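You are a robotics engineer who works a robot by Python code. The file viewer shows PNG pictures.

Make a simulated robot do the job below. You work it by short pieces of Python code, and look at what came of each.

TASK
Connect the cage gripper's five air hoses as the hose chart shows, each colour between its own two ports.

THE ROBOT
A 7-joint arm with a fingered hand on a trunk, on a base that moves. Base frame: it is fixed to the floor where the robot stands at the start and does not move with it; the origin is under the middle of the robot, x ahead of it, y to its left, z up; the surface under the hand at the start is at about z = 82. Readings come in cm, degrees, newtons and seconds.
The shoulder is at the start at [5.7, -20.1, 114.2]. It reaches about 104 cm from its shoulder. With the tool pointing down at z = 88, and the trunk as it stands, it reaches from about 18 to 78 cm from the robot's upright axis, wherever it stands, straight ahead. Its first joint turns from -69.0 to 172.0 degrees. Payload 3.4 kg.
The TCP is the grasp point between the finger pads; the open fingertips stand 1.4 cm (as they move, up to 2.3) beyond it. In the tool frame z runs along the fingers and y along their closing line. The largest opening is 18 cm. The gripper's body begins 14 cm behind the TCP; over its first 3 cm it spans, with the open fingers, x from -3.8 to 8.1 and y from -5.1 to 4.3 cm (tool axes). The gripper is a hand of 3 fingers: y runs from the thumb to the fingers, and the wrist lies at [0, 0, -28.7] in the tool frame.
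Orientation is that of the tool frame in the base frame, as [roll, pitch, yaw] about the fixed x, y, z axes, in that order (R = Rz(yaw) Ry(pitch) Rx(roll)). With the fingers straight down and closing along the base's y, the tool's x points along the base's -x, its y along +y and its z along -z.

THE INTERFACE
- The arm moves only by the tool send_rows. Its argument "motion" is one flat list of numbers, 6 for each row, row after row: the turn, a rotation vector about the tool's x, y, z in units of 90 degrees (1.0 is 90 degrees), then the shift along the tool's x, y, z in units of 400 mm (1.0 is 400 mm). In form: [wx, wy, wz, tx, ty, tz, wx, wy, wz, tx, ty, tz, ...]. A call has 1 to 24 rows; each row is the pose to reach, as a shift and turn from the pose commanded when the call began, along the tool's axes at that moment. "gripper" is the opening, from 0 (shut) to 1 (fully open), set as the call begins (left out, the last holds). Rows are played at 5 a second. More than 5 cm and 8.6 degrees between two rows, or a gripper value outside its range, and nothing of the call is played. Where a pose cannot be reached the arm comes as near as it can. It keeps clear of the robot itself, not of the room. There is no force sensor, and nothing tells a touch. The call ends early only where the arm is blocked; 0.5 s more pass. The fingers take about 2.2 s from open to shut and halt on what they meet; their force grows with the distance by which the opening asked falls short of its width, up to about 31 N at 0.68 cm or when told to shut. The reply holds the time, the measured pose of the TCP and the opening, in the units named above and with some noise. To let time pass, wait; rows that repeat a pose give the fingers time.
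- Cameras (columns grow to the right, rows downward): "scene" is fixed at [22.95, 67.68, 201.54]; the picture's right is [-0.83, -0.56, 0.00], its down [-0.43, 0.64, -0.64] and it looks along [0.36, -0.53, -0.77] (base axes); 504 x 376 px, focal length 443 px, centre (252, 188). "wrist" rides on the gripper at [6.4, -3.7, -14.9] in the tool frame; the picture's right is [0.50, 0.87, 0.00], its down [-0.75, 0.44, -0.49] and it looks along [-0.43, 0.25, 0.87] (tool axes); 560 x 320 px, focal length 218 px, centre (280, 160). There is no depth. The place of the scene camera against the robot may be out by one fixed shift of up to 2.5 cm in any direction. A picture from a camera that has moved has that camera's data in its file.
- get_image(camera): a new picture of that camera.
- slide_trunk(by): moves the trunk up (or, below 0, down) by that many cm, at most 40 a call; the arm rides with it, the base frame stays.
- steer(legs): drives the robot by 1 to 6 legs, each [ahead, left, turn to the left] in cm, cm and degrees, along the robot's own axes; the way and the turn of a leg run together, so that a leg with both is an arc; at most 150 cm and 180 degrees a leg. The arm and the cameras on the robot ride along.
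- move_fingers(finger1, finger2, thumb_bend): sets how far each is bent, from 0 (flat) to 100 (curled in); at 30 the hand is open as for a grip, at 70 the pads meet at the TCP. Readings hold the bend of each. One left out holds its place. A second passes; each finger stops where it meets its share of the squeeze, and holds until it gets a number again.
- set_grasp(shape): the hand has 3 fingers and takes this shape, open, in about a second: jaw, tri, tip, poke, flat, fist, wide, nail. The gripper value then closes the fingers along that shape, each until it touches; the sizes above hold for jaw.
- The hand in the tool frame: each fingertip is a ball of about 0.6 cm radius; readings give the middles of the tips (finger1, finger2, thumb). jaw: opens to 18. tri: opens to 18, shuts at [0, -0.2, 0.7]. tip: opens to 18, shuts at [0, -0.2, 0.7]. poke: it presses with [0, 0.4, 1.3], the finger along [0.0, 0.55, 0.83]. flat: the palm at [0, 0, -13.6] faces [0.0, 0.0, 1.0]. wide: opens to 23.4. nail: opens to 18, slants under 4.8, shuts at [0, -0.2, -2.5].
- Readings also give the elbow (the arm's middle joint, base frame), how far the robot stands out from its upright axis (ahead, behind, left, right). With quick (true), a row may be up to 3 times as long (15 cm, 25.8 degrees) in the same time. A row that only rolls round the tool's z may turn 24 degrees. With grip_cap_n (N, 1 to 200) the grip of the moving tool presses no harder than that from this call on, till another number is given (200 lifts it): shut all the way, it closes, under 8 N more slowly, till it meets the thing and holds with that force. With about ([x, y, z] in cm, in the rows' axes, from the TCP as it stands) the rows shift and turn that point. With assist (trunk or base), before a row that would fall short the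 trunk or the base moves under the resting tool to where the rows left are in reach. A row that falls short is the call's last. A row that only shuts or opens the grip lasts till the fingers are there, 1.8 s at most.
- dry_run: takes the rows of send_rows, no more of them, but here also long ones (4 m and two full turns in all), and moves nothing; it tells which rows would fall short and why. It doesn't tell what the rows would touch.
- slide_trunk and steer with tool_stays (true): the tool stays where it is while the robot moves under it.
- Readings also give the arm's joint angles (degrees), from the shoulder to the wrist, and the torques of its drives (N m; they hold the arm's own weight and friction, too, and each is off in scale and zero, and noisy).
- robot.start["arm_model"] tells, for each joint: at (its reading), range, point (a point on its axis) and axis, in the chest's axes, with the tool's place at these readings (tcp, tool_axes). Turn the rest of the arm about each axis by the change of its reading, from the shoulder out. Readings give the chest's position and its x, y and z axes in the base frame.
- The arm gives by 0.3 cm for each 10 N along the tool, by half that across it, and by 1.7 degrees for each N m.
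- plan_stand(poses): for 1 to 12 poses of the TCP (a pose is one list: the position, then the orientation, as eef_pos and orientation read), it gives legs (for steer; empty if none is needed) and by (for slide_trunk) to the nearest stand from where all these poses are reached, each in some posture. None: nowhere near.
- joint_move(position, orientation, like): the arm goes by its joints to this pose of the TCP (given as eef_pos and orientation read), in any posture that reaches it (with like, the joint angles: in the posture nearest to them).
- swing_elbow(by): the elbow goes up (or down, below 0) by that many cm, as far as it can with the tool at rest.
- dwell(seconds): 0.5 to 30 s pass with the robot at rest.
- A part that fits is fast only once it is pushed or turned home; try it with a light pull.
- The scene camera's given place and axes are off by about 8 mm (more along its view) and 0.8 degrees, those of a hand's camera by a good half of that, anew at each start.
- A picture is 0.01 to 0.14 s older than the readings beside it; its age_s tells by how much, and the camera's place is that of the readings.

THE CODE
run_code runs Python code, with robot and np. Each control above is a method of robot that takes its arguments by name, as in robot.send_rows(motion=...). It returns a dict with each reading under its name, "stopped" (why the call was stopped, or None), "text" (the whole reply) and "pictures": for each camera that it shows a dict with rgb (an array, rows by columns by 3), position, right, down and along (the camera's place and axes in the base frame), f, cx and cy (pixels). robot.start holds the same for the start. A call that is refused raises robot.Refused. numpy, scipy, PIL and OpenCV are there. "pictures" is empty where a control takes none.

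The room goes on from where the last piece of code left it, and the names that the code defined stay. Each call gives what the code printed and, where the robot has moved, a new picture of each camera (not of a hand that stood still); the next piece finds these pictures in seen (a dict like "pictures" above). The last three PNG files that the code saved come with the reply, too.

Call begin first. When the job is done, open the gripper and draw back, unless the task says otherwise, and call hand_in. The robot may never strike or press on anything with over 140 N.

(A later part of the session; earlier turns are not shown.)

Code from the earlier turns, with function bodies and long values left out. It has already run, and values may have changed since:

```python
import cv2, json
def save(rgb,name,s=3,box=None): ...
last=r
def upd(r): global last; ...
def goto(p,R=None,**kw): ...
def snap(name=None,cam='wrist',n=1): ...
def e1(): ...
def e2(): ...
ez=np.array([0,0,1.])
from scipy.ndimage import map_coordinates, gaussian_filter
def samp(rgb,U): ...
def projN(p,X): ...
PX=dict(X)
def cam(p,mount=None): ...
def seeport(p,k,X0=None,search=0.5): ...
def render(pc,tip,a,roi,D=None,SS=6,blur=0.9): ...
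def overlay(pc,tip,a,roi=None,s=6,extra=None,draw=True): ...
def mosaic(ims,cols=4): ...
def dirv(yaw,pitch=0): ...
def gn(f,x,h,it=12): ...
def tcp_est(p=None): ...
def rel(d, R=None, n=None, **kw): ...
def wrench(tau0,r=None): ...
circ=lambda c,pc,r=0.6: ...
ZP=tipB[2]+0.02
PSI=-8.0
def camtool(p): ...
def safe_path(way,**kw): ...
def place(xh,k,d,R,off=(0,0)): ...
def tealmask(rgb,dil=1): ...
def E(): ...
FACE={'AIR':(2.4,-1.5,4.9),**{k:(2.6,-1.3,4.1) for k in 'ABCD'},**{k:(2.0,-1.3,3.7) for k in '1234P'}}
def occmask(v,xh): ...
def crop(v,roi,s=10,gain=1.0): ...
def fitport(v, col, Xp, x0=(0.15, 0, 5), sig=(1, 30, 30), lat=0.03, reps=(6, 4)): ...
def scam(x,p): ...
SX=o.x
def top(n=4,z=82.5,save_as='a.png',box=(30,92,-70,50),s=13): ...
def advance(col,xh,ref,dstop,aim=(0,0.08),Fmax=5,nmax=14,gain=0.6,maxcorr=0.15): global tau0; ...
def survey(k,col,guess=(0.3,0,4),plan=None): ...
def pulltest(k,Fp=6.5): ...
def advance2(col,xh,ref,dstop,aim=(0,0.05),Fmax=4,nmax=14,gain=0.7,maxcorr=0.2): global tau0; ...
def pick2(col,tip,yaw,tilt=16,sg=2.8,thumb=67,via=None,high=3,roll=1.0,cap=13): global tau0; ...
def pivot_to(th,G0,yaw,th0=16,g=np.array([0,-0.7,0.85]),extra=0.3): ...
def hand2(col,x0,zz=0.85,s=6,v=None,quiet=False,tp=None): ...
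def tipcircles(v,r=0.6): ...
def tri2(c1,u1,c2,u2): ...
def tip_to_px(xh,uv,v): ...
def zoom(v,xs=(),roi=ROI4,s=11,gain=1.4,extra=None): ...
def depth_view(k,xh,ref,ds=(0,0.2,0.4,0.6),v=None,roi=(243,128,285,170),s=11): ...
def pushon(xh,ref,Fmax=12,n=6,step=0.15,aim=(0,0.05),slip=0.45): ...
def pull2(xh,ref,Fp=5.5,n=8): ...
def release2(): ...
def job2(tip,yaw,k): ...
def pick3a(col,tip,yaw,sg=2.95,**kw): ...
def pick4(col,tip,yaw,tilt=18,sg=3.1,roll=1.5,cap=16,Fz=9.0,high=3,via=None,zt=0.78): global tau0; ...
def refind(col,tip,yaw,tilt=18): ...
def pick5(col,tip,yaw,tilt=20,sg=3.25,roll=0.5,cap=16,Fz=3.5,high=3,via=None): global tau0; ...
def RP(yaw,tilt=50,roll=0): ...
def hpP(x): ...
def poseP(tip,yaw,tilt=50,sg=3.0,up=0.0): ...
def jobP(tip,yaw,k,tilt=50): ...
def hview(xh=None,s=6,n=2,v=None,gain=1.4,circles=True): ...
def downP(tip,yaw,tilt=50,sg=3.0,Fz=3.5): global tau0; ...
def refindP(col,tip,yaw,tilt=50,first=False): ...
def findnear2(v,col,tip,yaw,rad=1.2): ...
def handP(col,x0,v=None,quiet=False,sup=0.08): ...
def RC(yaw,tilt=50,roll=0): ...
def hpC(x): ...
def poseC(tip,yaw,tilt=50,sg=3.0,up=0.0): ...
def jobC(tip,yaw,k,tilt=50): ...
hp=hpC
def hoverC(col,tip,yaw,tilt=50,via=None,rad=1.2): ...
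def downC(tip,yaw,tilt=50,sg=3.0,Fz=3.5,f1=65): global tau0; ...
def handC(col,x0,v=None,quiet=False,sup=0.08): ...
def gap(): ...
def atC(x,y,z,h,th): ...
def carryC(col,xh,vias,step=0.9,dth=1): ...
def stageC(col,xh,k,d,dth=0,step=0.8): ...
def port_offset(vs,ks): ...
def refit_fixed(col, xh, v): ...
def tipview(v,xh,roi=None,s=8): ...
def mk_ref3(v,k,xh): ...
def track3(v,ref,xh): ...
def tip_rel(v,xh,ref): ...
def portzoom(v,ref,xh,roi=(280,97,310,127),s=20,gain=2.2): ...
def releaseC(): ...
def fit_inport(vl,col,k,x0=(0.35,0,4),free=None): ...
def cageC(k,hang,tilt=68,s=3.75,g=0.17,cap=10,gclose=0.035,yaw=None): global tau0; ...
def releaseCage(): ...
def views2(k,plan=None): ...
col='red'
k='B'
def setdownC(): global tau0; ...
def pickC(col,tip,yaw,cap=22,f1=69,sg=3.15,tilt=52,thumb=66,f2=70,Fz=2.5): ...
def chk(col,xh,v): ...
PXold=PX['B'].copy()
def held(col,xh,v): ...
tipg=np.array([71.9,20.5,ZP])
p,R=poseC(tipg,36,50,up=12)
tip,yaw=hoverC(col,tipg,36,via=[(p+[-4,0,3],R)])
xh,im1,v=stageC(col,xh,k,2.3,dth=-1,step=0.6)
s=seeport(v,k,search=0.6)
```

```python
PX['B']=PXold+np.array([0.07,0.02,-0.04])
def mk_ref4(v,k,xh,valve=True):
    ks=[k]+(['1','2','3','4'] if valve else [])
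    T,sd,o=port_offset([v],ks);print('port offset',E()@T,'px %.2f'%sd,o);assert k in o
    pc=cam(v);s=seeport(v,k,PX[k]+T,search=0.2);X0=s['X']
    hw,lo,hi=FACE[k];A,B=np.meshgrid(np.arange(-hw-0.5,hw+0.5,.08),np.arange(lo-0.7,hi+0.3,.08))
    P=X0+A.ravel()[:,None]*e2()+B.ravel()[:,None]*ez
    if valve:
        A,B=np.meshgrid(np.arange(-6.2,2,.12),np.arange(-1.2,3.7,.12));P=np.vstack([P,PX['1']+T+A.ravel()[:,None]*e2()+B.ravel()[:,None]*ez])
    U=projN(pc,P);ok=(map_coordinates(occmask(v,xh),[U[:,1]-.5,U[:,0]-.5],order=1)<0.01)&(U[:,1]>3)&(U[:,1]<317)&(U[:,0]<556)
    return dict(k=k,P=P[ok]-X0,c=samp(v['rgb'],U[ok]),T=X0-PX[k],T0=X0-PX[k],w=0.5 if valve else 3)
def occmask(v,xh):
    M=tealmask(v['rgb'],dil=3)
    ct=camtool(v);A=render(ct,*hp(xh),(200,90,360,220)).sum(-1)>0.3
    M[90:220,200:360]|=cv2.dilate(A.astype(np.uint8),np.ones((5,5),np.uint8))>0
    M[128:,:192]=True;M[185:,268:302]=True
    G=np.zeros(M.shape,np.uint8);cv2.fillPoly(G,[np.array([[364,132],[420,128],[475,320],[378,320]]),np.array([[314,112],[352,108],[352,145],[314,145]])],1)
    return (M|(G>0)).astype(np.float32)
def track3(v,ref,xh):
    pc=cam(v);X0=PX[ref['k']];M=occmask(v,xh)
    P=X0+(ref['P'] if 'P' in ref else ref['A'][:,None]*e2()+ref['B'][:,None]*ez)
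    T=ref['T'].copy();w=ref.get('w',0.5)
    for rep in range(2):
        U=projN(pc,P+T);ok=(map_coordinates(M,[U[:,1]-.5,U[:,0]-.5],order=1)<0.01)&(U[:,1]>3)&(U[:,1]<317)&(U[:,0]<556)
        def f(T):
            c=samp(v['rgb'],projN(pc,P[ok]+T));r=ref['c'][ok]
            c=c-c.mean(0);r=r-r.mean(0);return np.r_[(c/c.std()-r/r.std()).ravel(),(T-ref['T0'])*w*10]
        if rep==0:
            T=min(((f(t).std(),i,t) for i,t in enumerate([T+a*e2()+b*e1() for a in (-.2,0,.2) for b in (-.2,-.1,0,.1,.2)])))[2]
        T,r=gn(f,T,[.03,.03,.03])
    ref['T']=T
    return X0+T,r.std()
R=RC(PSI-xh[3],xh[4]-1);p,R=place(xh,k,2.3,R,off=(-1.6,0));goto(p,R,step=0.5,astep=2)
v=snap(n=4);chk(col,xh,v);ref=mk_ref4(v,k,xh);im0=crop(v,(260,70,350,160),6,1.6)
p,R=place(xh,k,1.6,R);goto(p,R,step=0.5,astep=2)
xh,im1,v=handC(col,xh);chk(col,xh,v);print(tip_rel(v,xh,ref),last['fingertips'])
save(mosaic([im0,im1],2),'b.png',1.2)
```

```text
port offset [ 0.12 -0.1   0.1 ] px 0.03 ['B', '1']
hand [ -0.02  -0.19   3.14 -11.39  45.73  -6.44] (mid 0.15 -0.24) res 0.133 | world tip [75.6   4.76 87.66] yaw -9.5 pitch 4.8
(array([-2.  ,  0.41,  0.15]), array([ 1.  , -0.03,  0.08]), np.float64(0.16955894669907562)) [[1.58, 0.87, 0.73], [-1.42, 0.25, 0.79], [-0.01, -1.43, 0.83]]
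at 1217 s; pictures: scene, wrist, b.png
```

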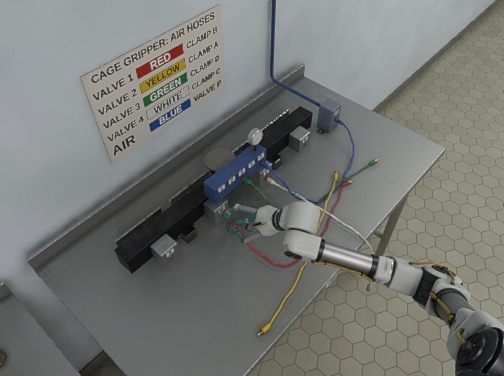

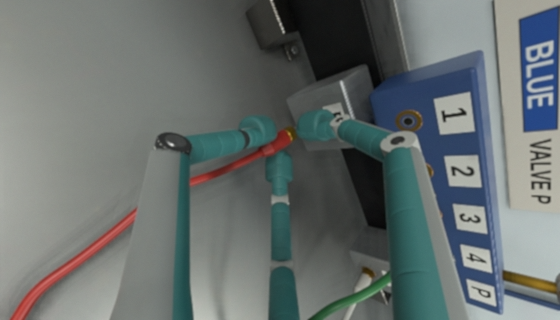

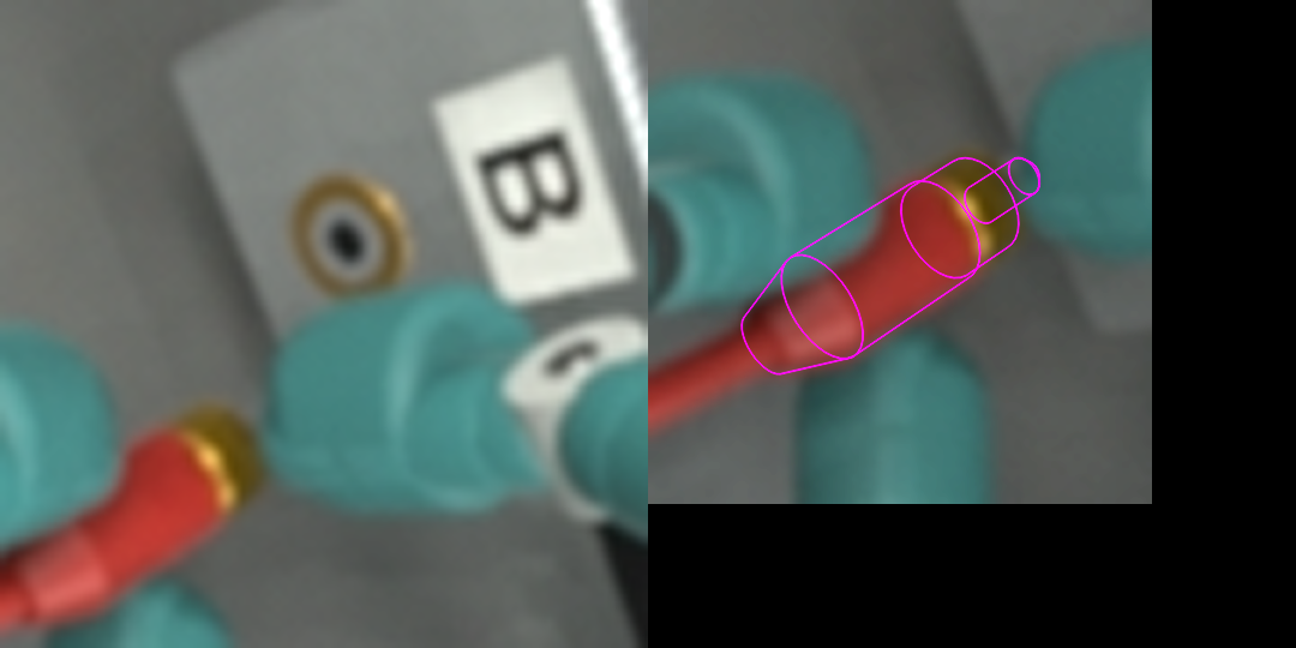

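```python
ROI3=(265,100,325,160)
xh=refit_fixed(col,np.r_[xh[0],-0.2,xh[2],xh[3],51,xh[5]],v);print(xh)
R=RC(PSI-xh[3],xh[4]);p,R=place(xh,k,1.5,R,off=(-0.2,0.1));goto(p,R,step=0.4,astep=2)
LOG=[];rel(0.15*e1());tau0=last['joint torques']
ims=advance(col,xh,ref,0.5,aim=(0,0.03),nmax=18,Fmax=3.8)
save(mosaic(ims[-8:]),'a.png',1)
save(mosaic(portzoom(snap(n=5),ref,xh,roi=(280,113,310,143),gain=2.0),3),'b.png',1)
```

```text
[ -0.03  -0.2    3.23 -12.46  50.99  -7.34]
tip [-1.8  -0.1  -0.09] q 0.15 F [0. 0. 0.] [ 1.58  0.87  0.73 -1.42  0.25  0.79 -0.01 -1.43  0.83]
tip [-1.31 -0.03  0.01] q 0.17 F [ 0.2 -0.  -0. ] [ 1.58  0.87  0.73 -1.42  0.25  0.79 -0.01 -1.43  0.83]
tip [-0.91  0.05  0.03] q 0.16 F [ 0.5 -0.2 -0.4] [ 1.58  0.87  0.73 -1.42  0.25  0.79 -0.01 -1.43  0.83]
tip [-0.73  0.04  0.07] q 0.17 F [-1.  -0.2  0.2] [ 1.58  0.87  0.73 -1.42  0.25  0.79 -0.01 -1.43  0.83]
tip [-0.47 -0.04  0.01] q 0.18 F [-0.5 -0.   0.1] [ 1.58  0.87  0.73 -1.42  0.25  0.79 -0.01 -1.43  0.83]
tip [-0.31 -0.08  0.01] q 0.18 F [ 3.1  0.6 -1.2] [ 1.58  0.87  0.73 -1.42  0.25  0.79 -0.01 -1.43  0.83]
tip [-0.12  0.01  0.05] q 0.19 F [-1.5 -0.2  0.5] [ 1.58  0.87  0.73 -1.42  0.25  0.79 -0.01 -1.43  0.83]
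tip [0.09 0.07 0.02] q 0.20 F [-3.4 -0.2  0.3] [ 1.58  0.87  0.73 -1.42  0.25  0.79 -0.01 -1.43  0.83]
tip [ 0.16  0.06 -0.02] q 0.21 F [-6.  -0.2  0. ] [ 1.58  0.87  0.73 -1.48  0.14  0.75 -0.01 -1.43  0.83]
at 1224 s; pictures: scene, wrist, a.png, b.png
```

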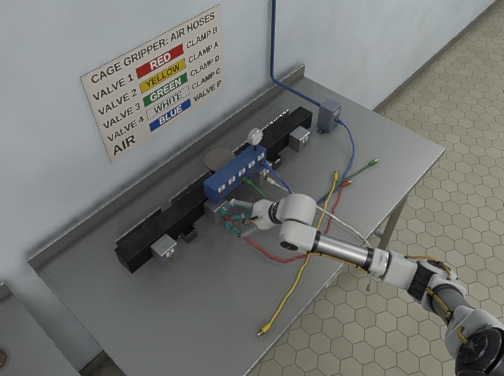

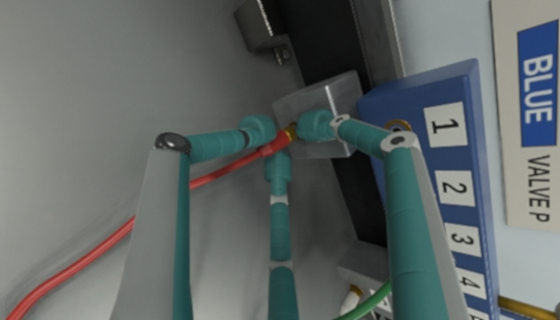

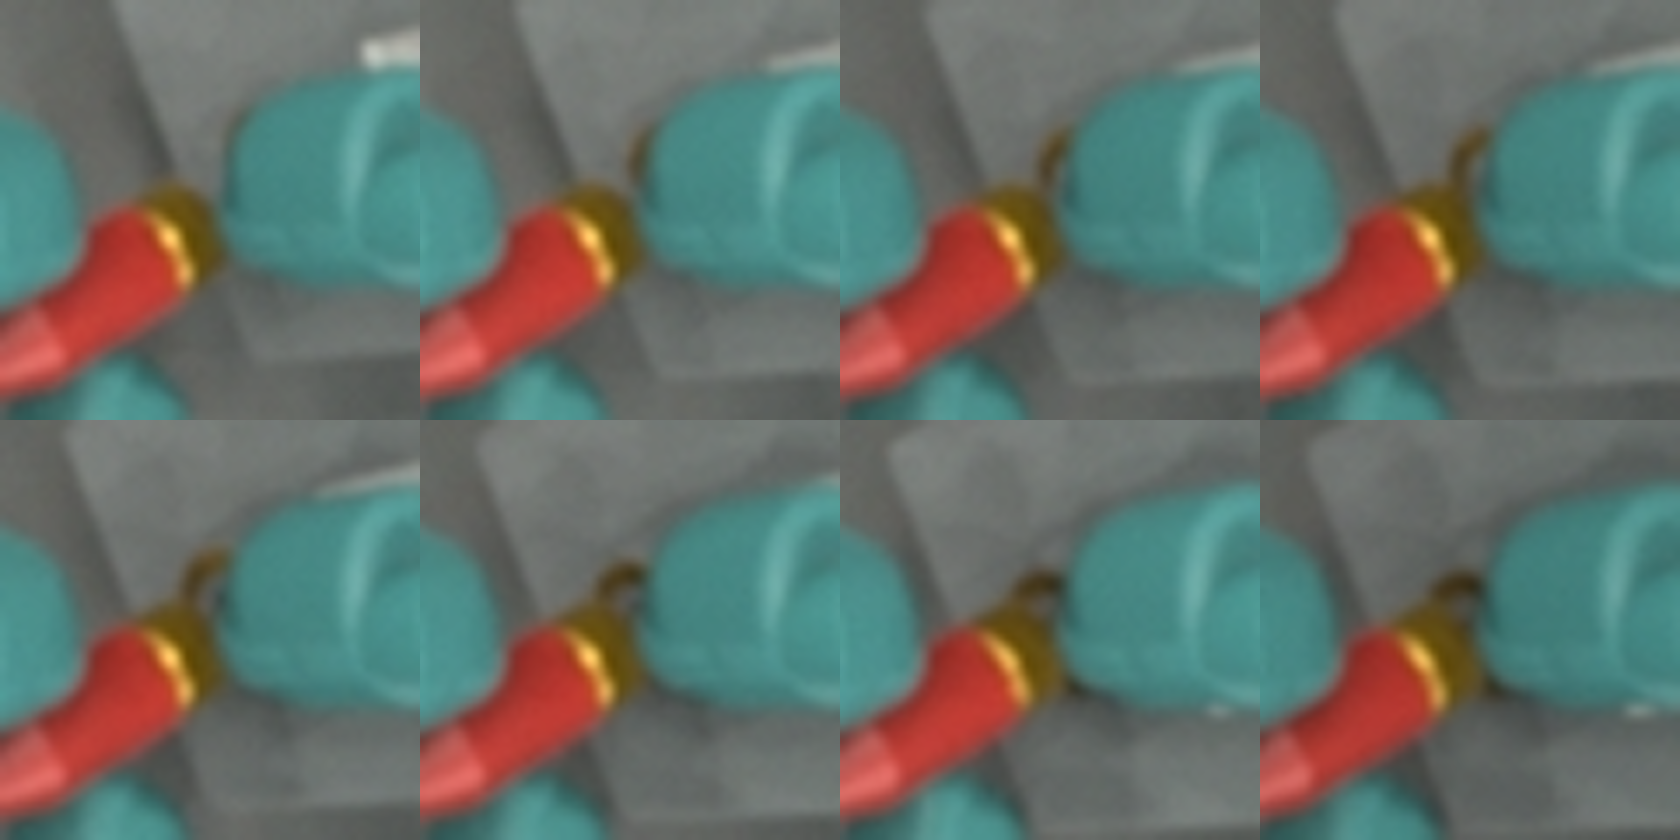

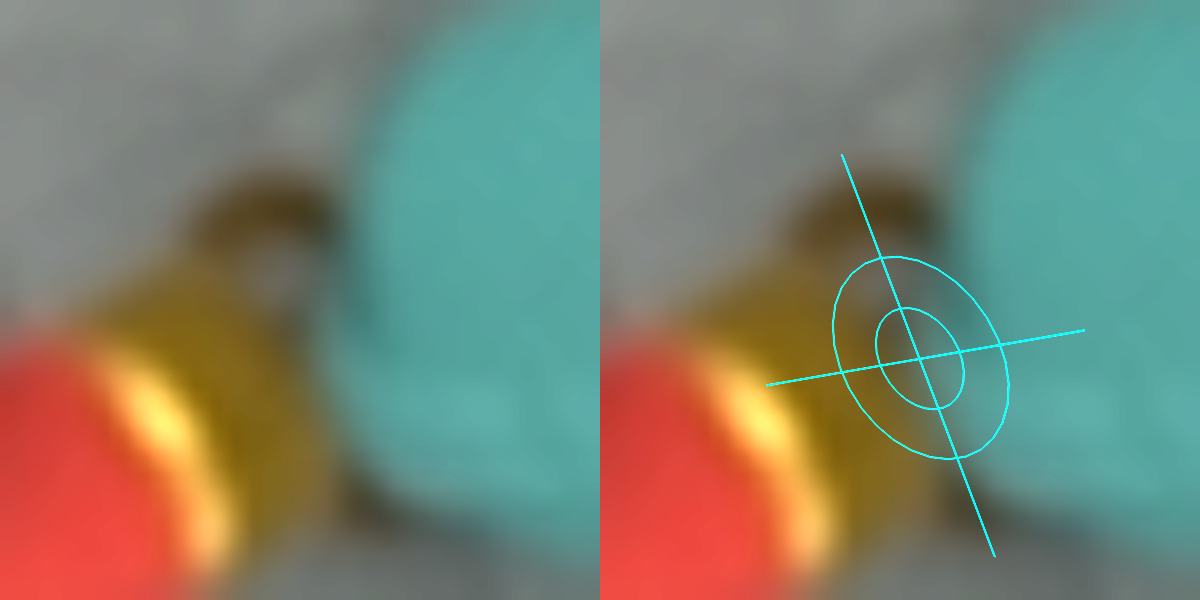

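```python
def depth_view(k,xh,ref,ds=(0,0.2,0.4),v=None,roi=(268,112,310,154),s=11,gain=1.9):
    v=v or snap(n=5);pc=cam(v);Xp,q=track3(v,ref,xh);pe,Re=tcp_est(v);w=Re@hp(xh)[1]
    th=np.linspace(0,2*np.pi,30);ring=lambda r:Xp+r*(np.cos(th)[:,None]*e2()+np.sin(th)[:,None]*ez)
    ims=[overlay(pc,Xp,w,roi,s=s,draw=False)]+[overlay(pc,Xp+e1()*d,w,roi,s=s,extra=[ring(0.85),ring(0.05)]) for d in ds]
    return [np.clip(i.astype(float)*gain,0,255).astype(np.uint8) for i in ims]
save(mosaic(depth_view(k,xh,ref,ds=(-0.1,0.1,0.3))+depth_view(k,xh,ref,ds=(-0.5,-0.31,-0.1),v=LOG[-4]),4),'a.png',1)
```

```text
at 1224 s; pictures: a.png
```

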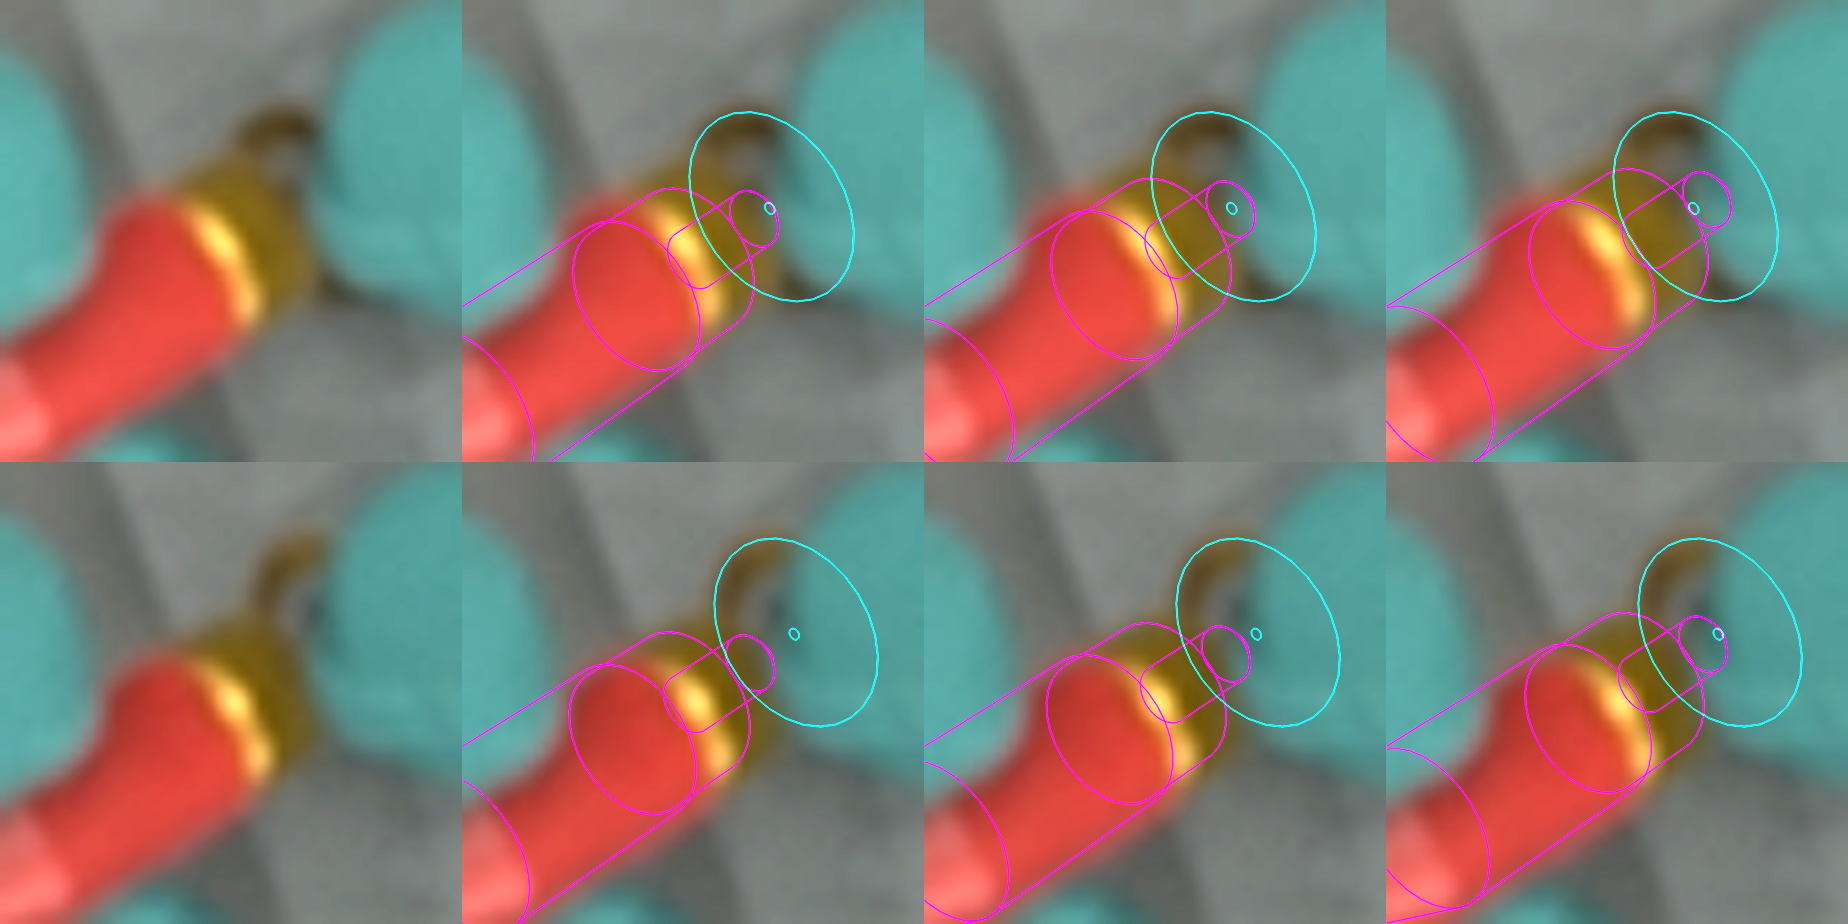

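```python
def probe2(col,xh,ref,aim,back=0.6,Fmax=5.0,dstop=0.55):
    global tau0
    rel(-back*e1(),step=0.3)
    v=snap(n=4);chk(col,xh,v);xh=refit_fixed(col,xh,v);print('in hand',xh)
    for i in range(2):
        d,w,q=tip_rel(snap(n=2),xh,ref);e=np.array(aim)-d[1:]
        if np.abs(e).max()<0.06: break
        rel(E().T@np.r_[0,e])
    rel(0.1*e1());tau0=last['joint torques']
    ims=advance(col,xh,ref,dstop,aim=aim,nmax=12,Fmax=Fmax)
    return xh,ims
xh,ims=probe2(col,xh,ref,(0.0,0.25),back=0.8)
save(mosaic(depth_view(k,xh,ref,ds=(0.0,0.2,0.4)),4),'a.png',1)
```

```text
in hand [  0.01  -0.2    3.18 -12.83  50.99  -6.18]
tip [-0.35  0.02  0.22] q 0.19 F [0. 0. 0.] [ 1.58  0.87  0.73 -1.36  0.31  0.81 -0.01 -1.43  0.83]
tip [-0.16 -0.04  0.23] q 0.19 F [-0.  0.  0.] [ 1.58  0.87  0.73 -1.36  0.31  0.81 -0.01 -1.43  0.83]
tip [0.02 0.02 0.19] q 0.21 F [ 0.1 -0.2 -0.6] [ 1.58  0.87  0.73 -1.36  0.31  0.81 -0.01 -1.43  0.83]
tip [ 0.09 -0.01  0.17] q 0.21 F [-3.7  0.  -0.3] [ 1.58  0.87  0.73 -1.49  0.21  0.83 -0.01 -1.43  0.83]
tip [ 0.24 -0.01  0.14] q 0.21 F [-5.1 -0.  -0.8] [ 1.58  0.87  0.73 -1.45  0.09  0.84 -0.01 -1.43  0.83]
at 1228 s; pictures: scene, wrist, a.png
```

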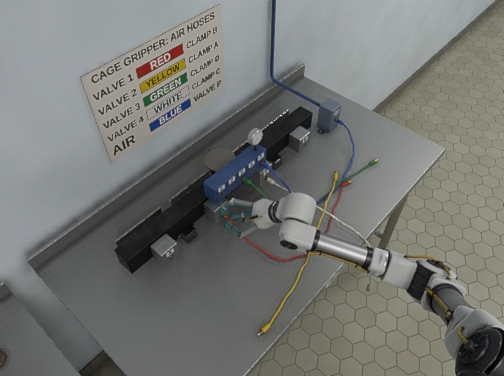

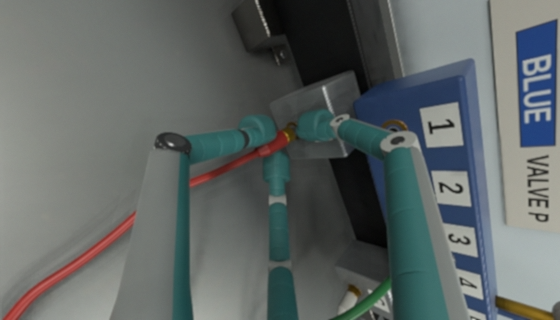

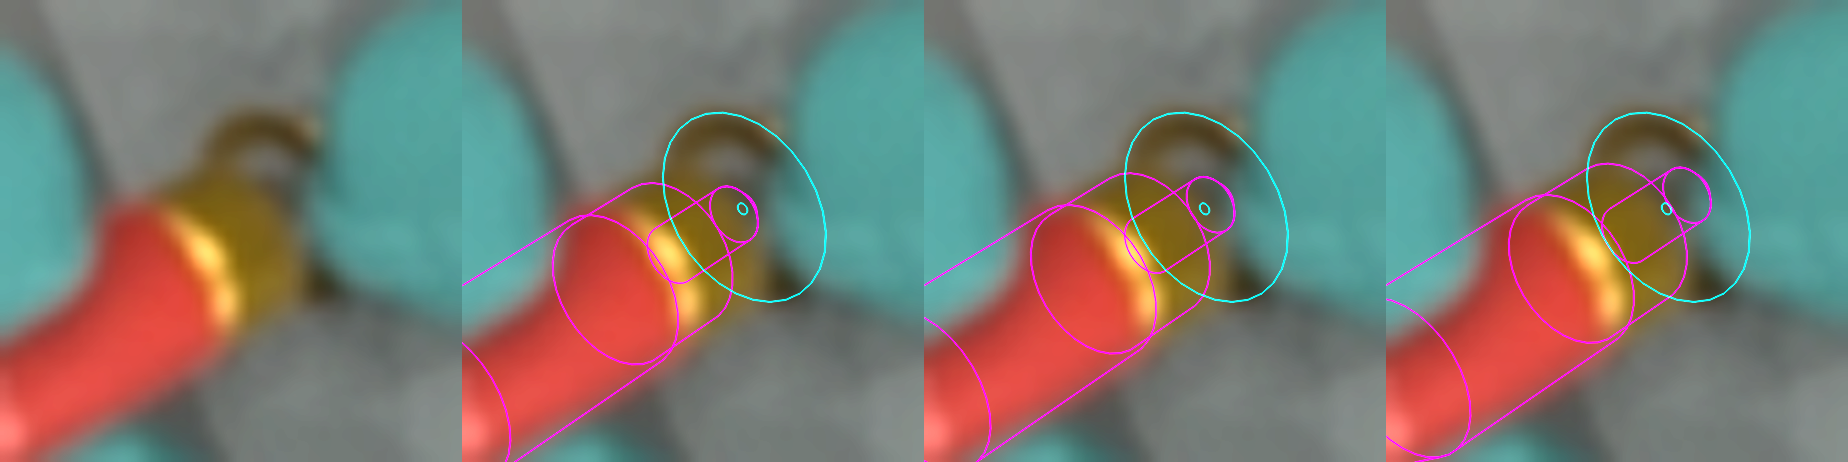

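```python
import time
g=globals()
ims=pushon(xh,ref,Fmax=7.5,n=4,step=0.12,aim=(0,0.2))
v=snap(n=5)
save(mosaic(depth_view(k,xh,ref,ds=(0,0.2,0.4),v=v),4),'a.png',1)
save(mosaic(ims,4),'b.png',1)
```

```text
tip [ 0.24 -0.01  0.14] q 0.21 F [-5.1 -0.  -0.8] [ 1.58  0.87  0.73 -1.45  0.09  0.84 -0.01 -1.43  0.83]
tip [ 0.25 -0.    0.14] q 0.21 F [-4.6 -0.  -1.4] [ 1.58  0.87  0.73 -1.45  0.09  0.84 -0.01 -1.43  0.83]
tip [0.37 0.04 0.27] q 0.22 F [-6.9 -0.2 -0.9] [ 1.58  0.87  0.73 -1.58  0.03  0.83 -0.01 -1.43  0.83]
tip [0.46 0.07 0.23] q 0.23 F [-7.8  0.  -0.9] [ 1.58  0.87  0.73 -1.7   0.06  0.84 -0.01 -1.43  0.83]
at 1229 s; pictures: scene, wrist, a.png, b.png
```

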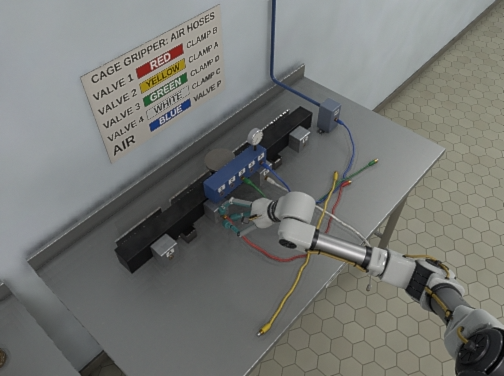

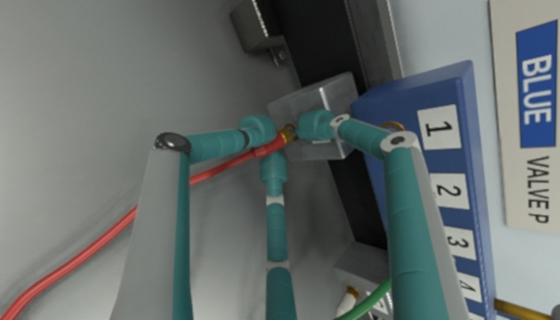

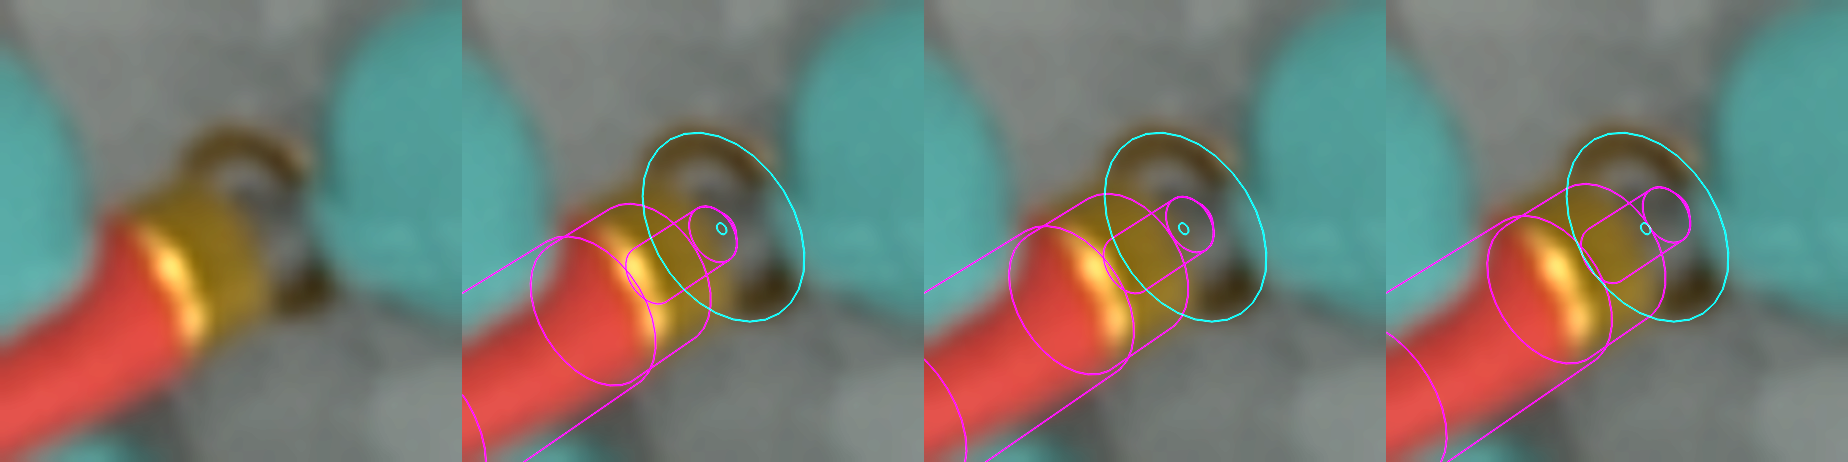

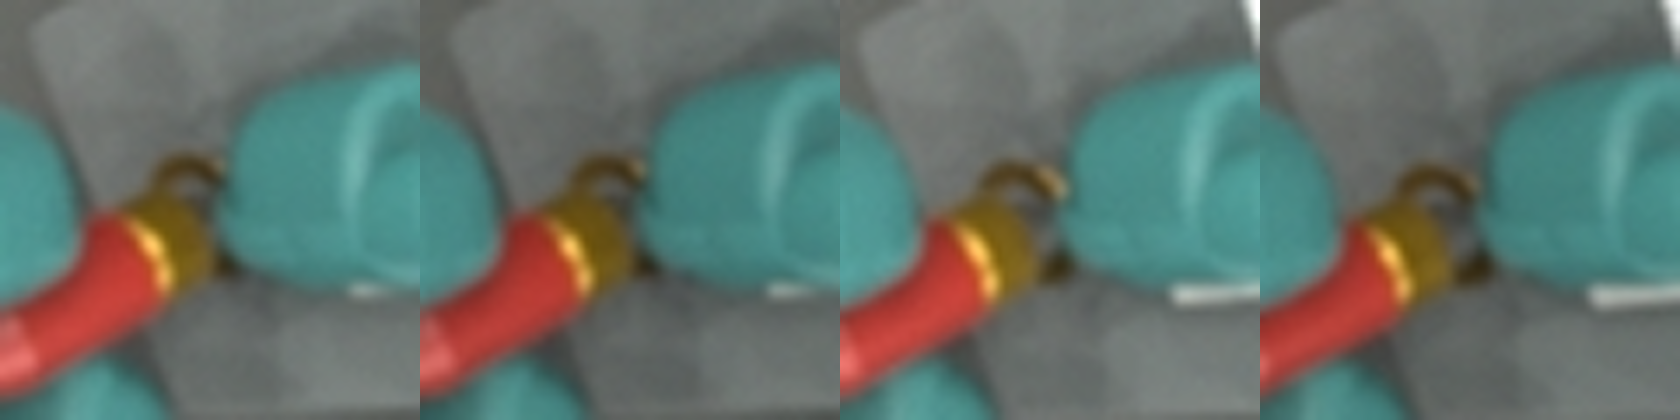

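```python
v=snap(n=8)
Xp,q=track3(v,ref,xh)
for x0 in [(0.0,0,0),(0.4,0,0)]:
    for lat in (0.03,0.2):
        o=fitport(v,col,Xp,x0=x0,lat=lat)
        print(x0,lat,[np.round(a,2) for a in o if np.size(a)<20] if isinstance(o,tuple) else o)
x2=refit_fixed(col,xh,v);print(x2,tip_rel(v,x2,ref))
save(mosaic([crop(v,(262,105,312,160),14,1.8),tipview(v,x2,(262,105,312,160),s=14)],2),'a.png',1)
```

```text
(0.0, 0, 0) 0.03 [array([ 0.14, -3.  ,  5.43, -0.05,  0.01, -4.97])]
(0.0, 0, 0) 0.2 [array([ 0.23, -2.27, 10.41, -0.05,  0.09, -3.93])]
(0.4, 0, 0) 0.03 [array([ 0.42, -0.01, 17.23, -0.04,  0.03, -6.64])]
(0.4, 0, 0) 0.2 [array([ 0.15, -1.19, 13.62,  0.02,  0.32, -4.72])]
[  0.15  -0.2    2.61 -16.49  50.98  -4.07] (array([-0.15,  0.04,  0.23]), array([ 1.  , -0.07, -0.01]), np.float64(0.2317867041172984))
at 1229 s; pictures: a.png
```

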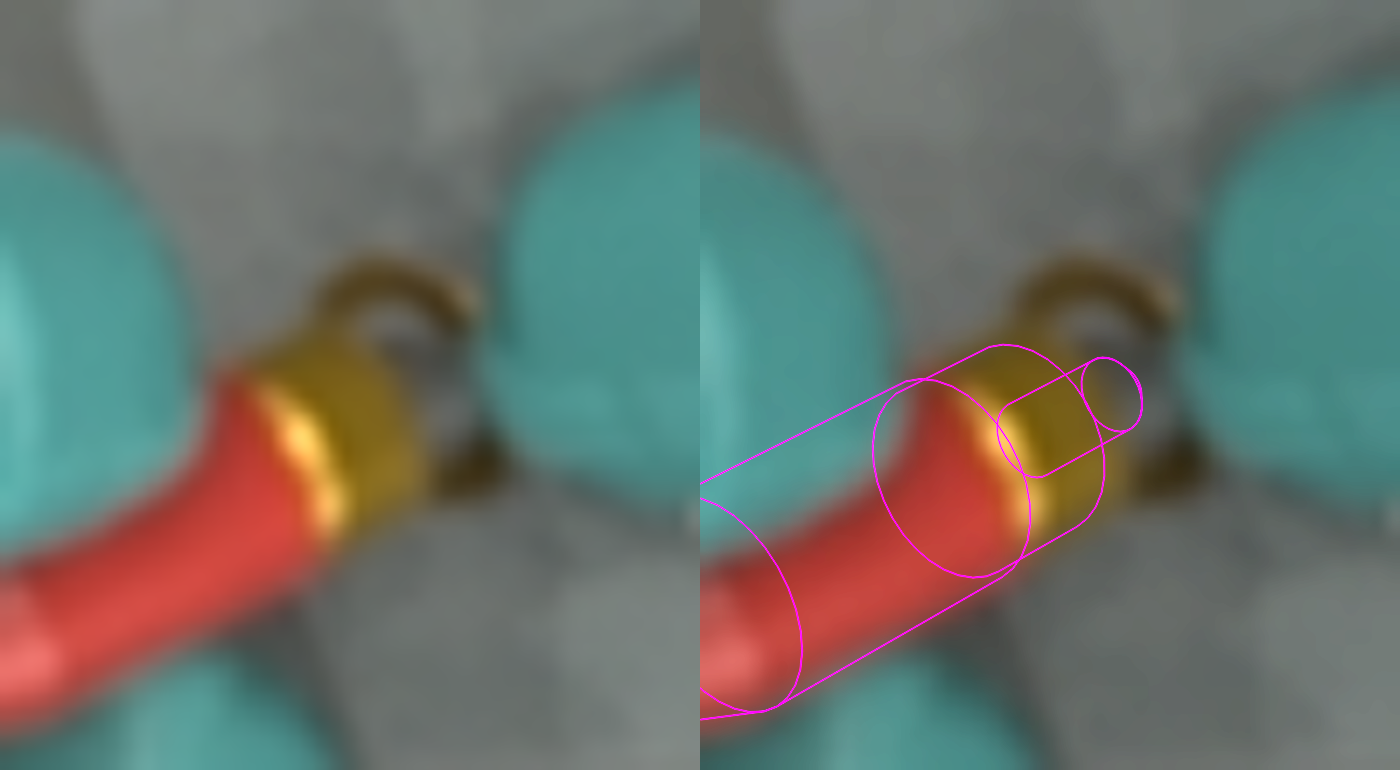

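```python
sv=snap(cam='scene',n=16);sc=scam(SX,sv)
u=projN(sc,PX['B']);print(u)
roi=(int(u[0])-15,int(u[1])-18,int(u[0])+45,int(u[1])+42)
pe,Re=tcp_est();t,a=hp(xh)
ims=[crop(sv,roi,14,1.6)]
ex=[np.array([PX['B']-dirv(PSI-3,p)*s for s in (0,8)]) for p in (0,10,20)]+[circ(pe+Re@np.array(t),sc) for t in last['fingertips']]
ims.append(np.clip(overlay(sc,PX['B'],dirv(PSI),roi,s=14,extra=ex,draw=False)*1.6,0,255).astype(np.uint8))
save(mosaic(ims,2),'a.png',1)
save(v['rgb']*1.3,'b.png',3)
```

```text
[221.8  214.48]
at 1229 s; pictures: a.png, b.png
```

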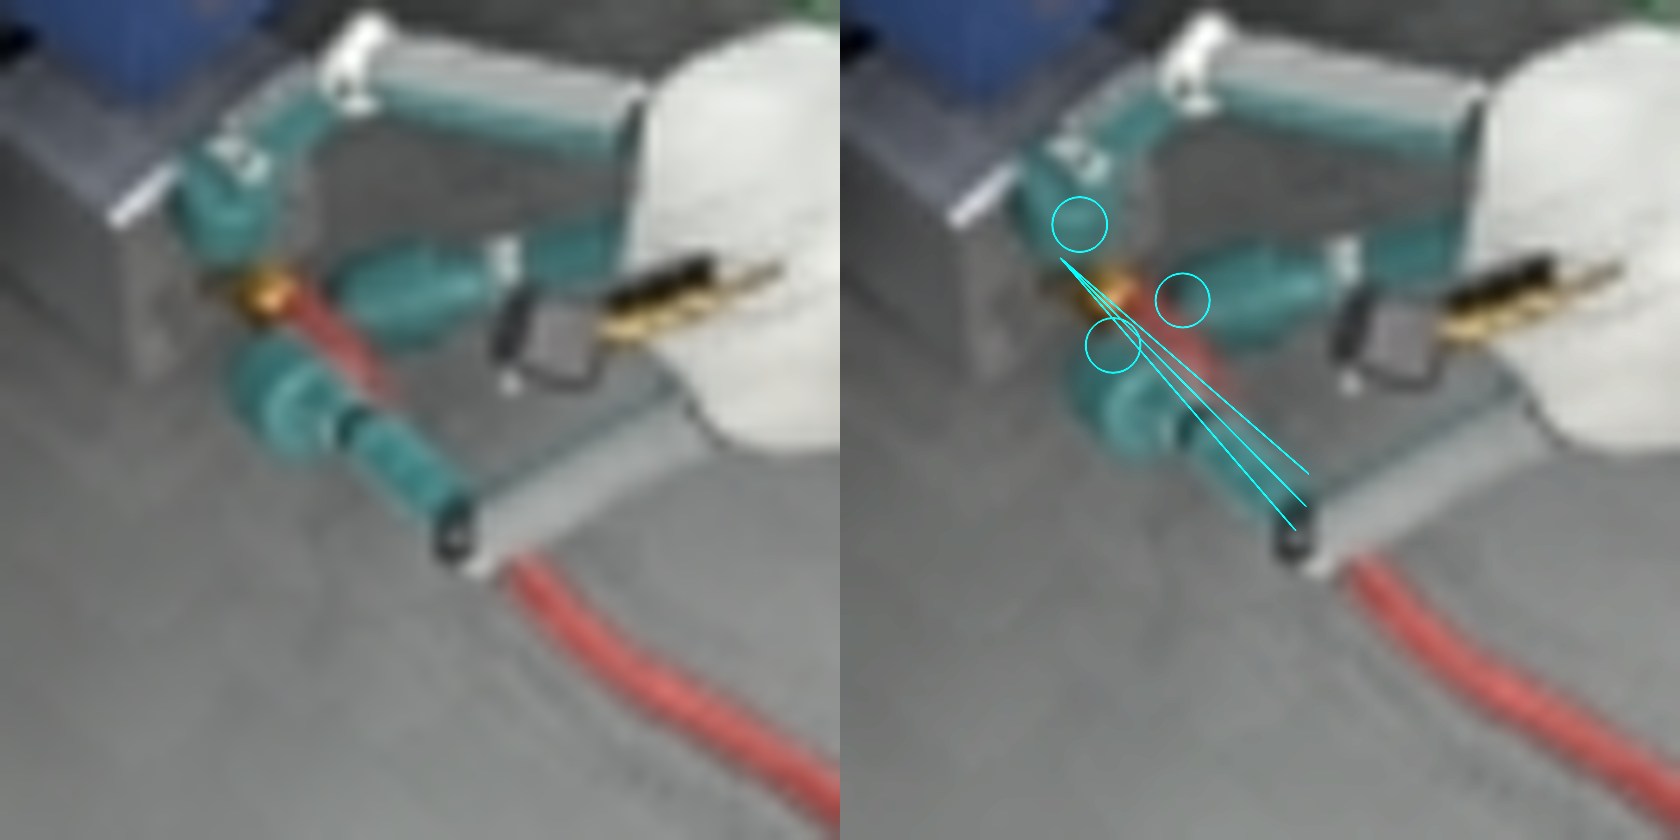

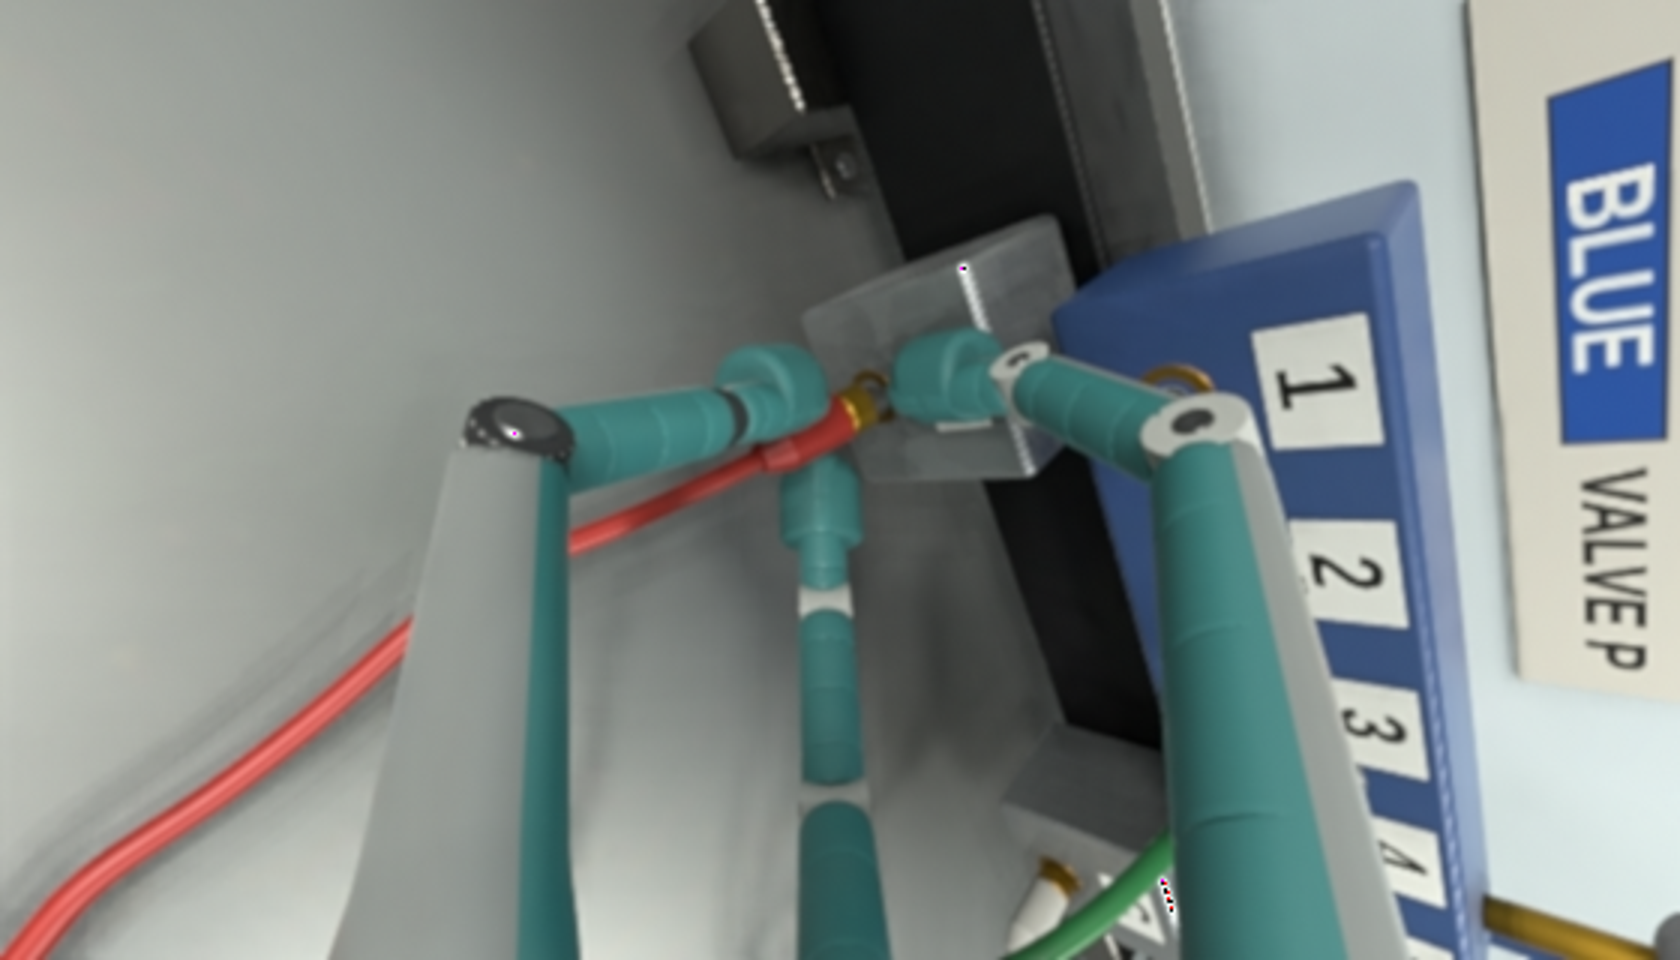

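```python
def portcrop(v,ref,xh,h=(24,14,14,24),s=10,gain=1.8):
    pc=cam(v);Xp,q=track3(v,ref,xh);u=projN(pc,Xp)
    xs=u[0]-h[0]+(np.arange((h[0]+h[1])*s)+.5)/s;ys=u[1]-h[2]+(np.arange((h[2]+h[3])*s)+.5)/s
    X,Y=np.meshgrid(xs,ys)
    im=cv2.remap(np.clip(v['rgb']*gain,0,255).astype(np.uint8),(X-.5).astype(np.float32),(Y-.5).astype(np.float32),cv2.INTER_CUBIC)
    cv2.drawMarker(im,(h[0]*s,h[2]*s),(0,255,255),cv2.MARKER_CROSS,9)
    for i in range(0,im.shape[1],50): cv2.line(im,(i,im.shape[0]-6),(i,im.shape[0]),(255,255,255),1)
    return im
ims=[portcrop(v,ref,xh)]
for i in range(5):
    rel(-0.12*e1());v=snap(n=4);d,w,q=tip_rel(v,xh,ref);F=E()@wrench(tau0)
    print(d,F.round(1),np.array(last['fingertips']).ravel());ims.append(portcrop(v,ref,xh))
    if F[0]>2: break
save(mosaic(ims,3),'a.png',1.3)
```

```text
[0.42 0.05 0.21] [-1.4  0.6 -2.5] [ 1.58  0.87  0.73 -1.7   0.06  0.84 -0.01 -1.43  0.83]
[0.4  0.01 0.29] [ 0.4  0.6 -2.1] [ 1.58  0.87  0.73 -1.7   0.06  0.84 -0.01 -1.43  0.83]
[0.39 0.01 0.31] [ 0.1  0.5 -2.1] [ 1.58  0.87  0.73 -1.7   0.06  0.84 -0.01 -1.43  0.83]
[ 0.27 -0.02  0.34] [ 1.8  0.1 -2. ] [ 1.58  0.87  0.73 -1.61  0.05  0.84 -0.01 -1.35  0.69]
[ 0.15 -0.01  0.28] [ 6.1  0.6 -2.4] [ 1.58  0.87  0.73 -1.6   0.18  0.78 -0.01 -1.35  0.69]
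at 1232 s; pictures: scene, wrist, a.png
```

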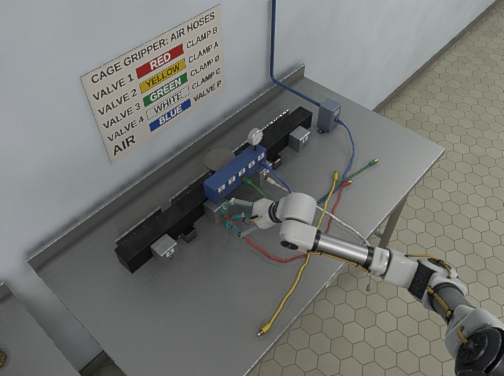

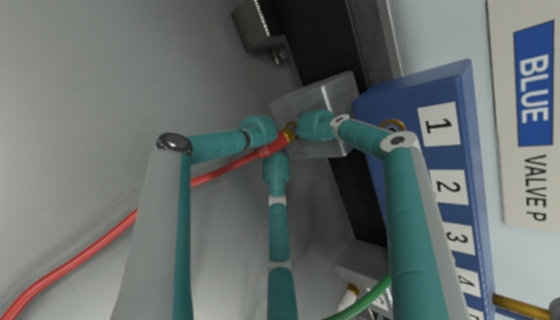

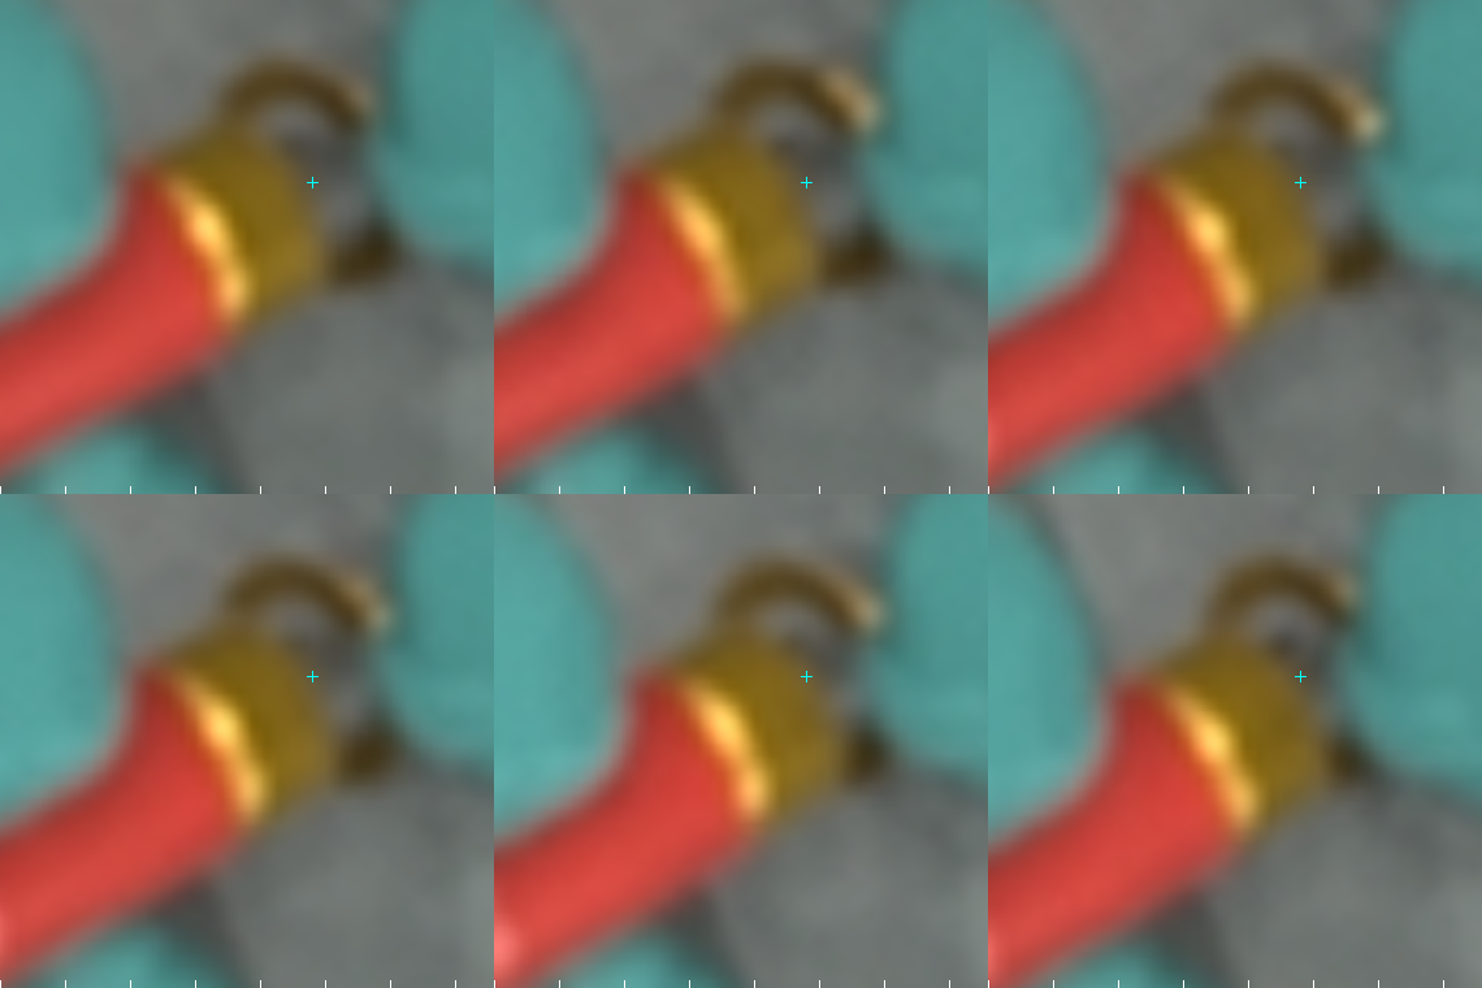

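```python
ims=[]
for i in range(7):
    rel(0.13*e1()+[0,0,-0.03 if i<4 else 0]);v=snap(n=3);d,w,q=tip_rel(v,xh,ref);F=E()@wrench(tau0)
    print(d,F.round(1),np.array(last['fingertips']).ravel());ims.append(portcrop(v,ref,xh))
    if F[0]<-7 or gap()<2.0: break
save(mosaic(ims,4),'a.png',1.0)
```

```text
[ 0.14 -0.02  0.3 ] [-0.6  0.3 -0.3] [ 1.58  0.87  0.73 -1.6   0.18  0.78 -0.01 -1.35  0.69]
[0.3  0.   0.27] [-2.3 -0.2 -0.1] [ 1.58  0.87  0.73 -1.58  0.12  0.84 -0.01 -1.35  0.69]
[0.4  0.   0.17] [-4.8  0.2 -0.6] [ 1.58  0.87  0.73 -1.58  0.12  0.84 -0.01 -1.35  0.69]
[0.5  0.08 0.05] [-6.2  0.2 -1.1] [ 1.58  0.87  0.73 -1.63 -0.03  0.82  0.   -1.3   0.81]
[0.51 0.08 0.04] [-7.1  0.5 -0.9] [ 1.58  0.87  0.73 -1.63 -0.03  0.82  0.   -1.3   0.81]
at 1234 s; pictures: scene, wrist, a.png
```

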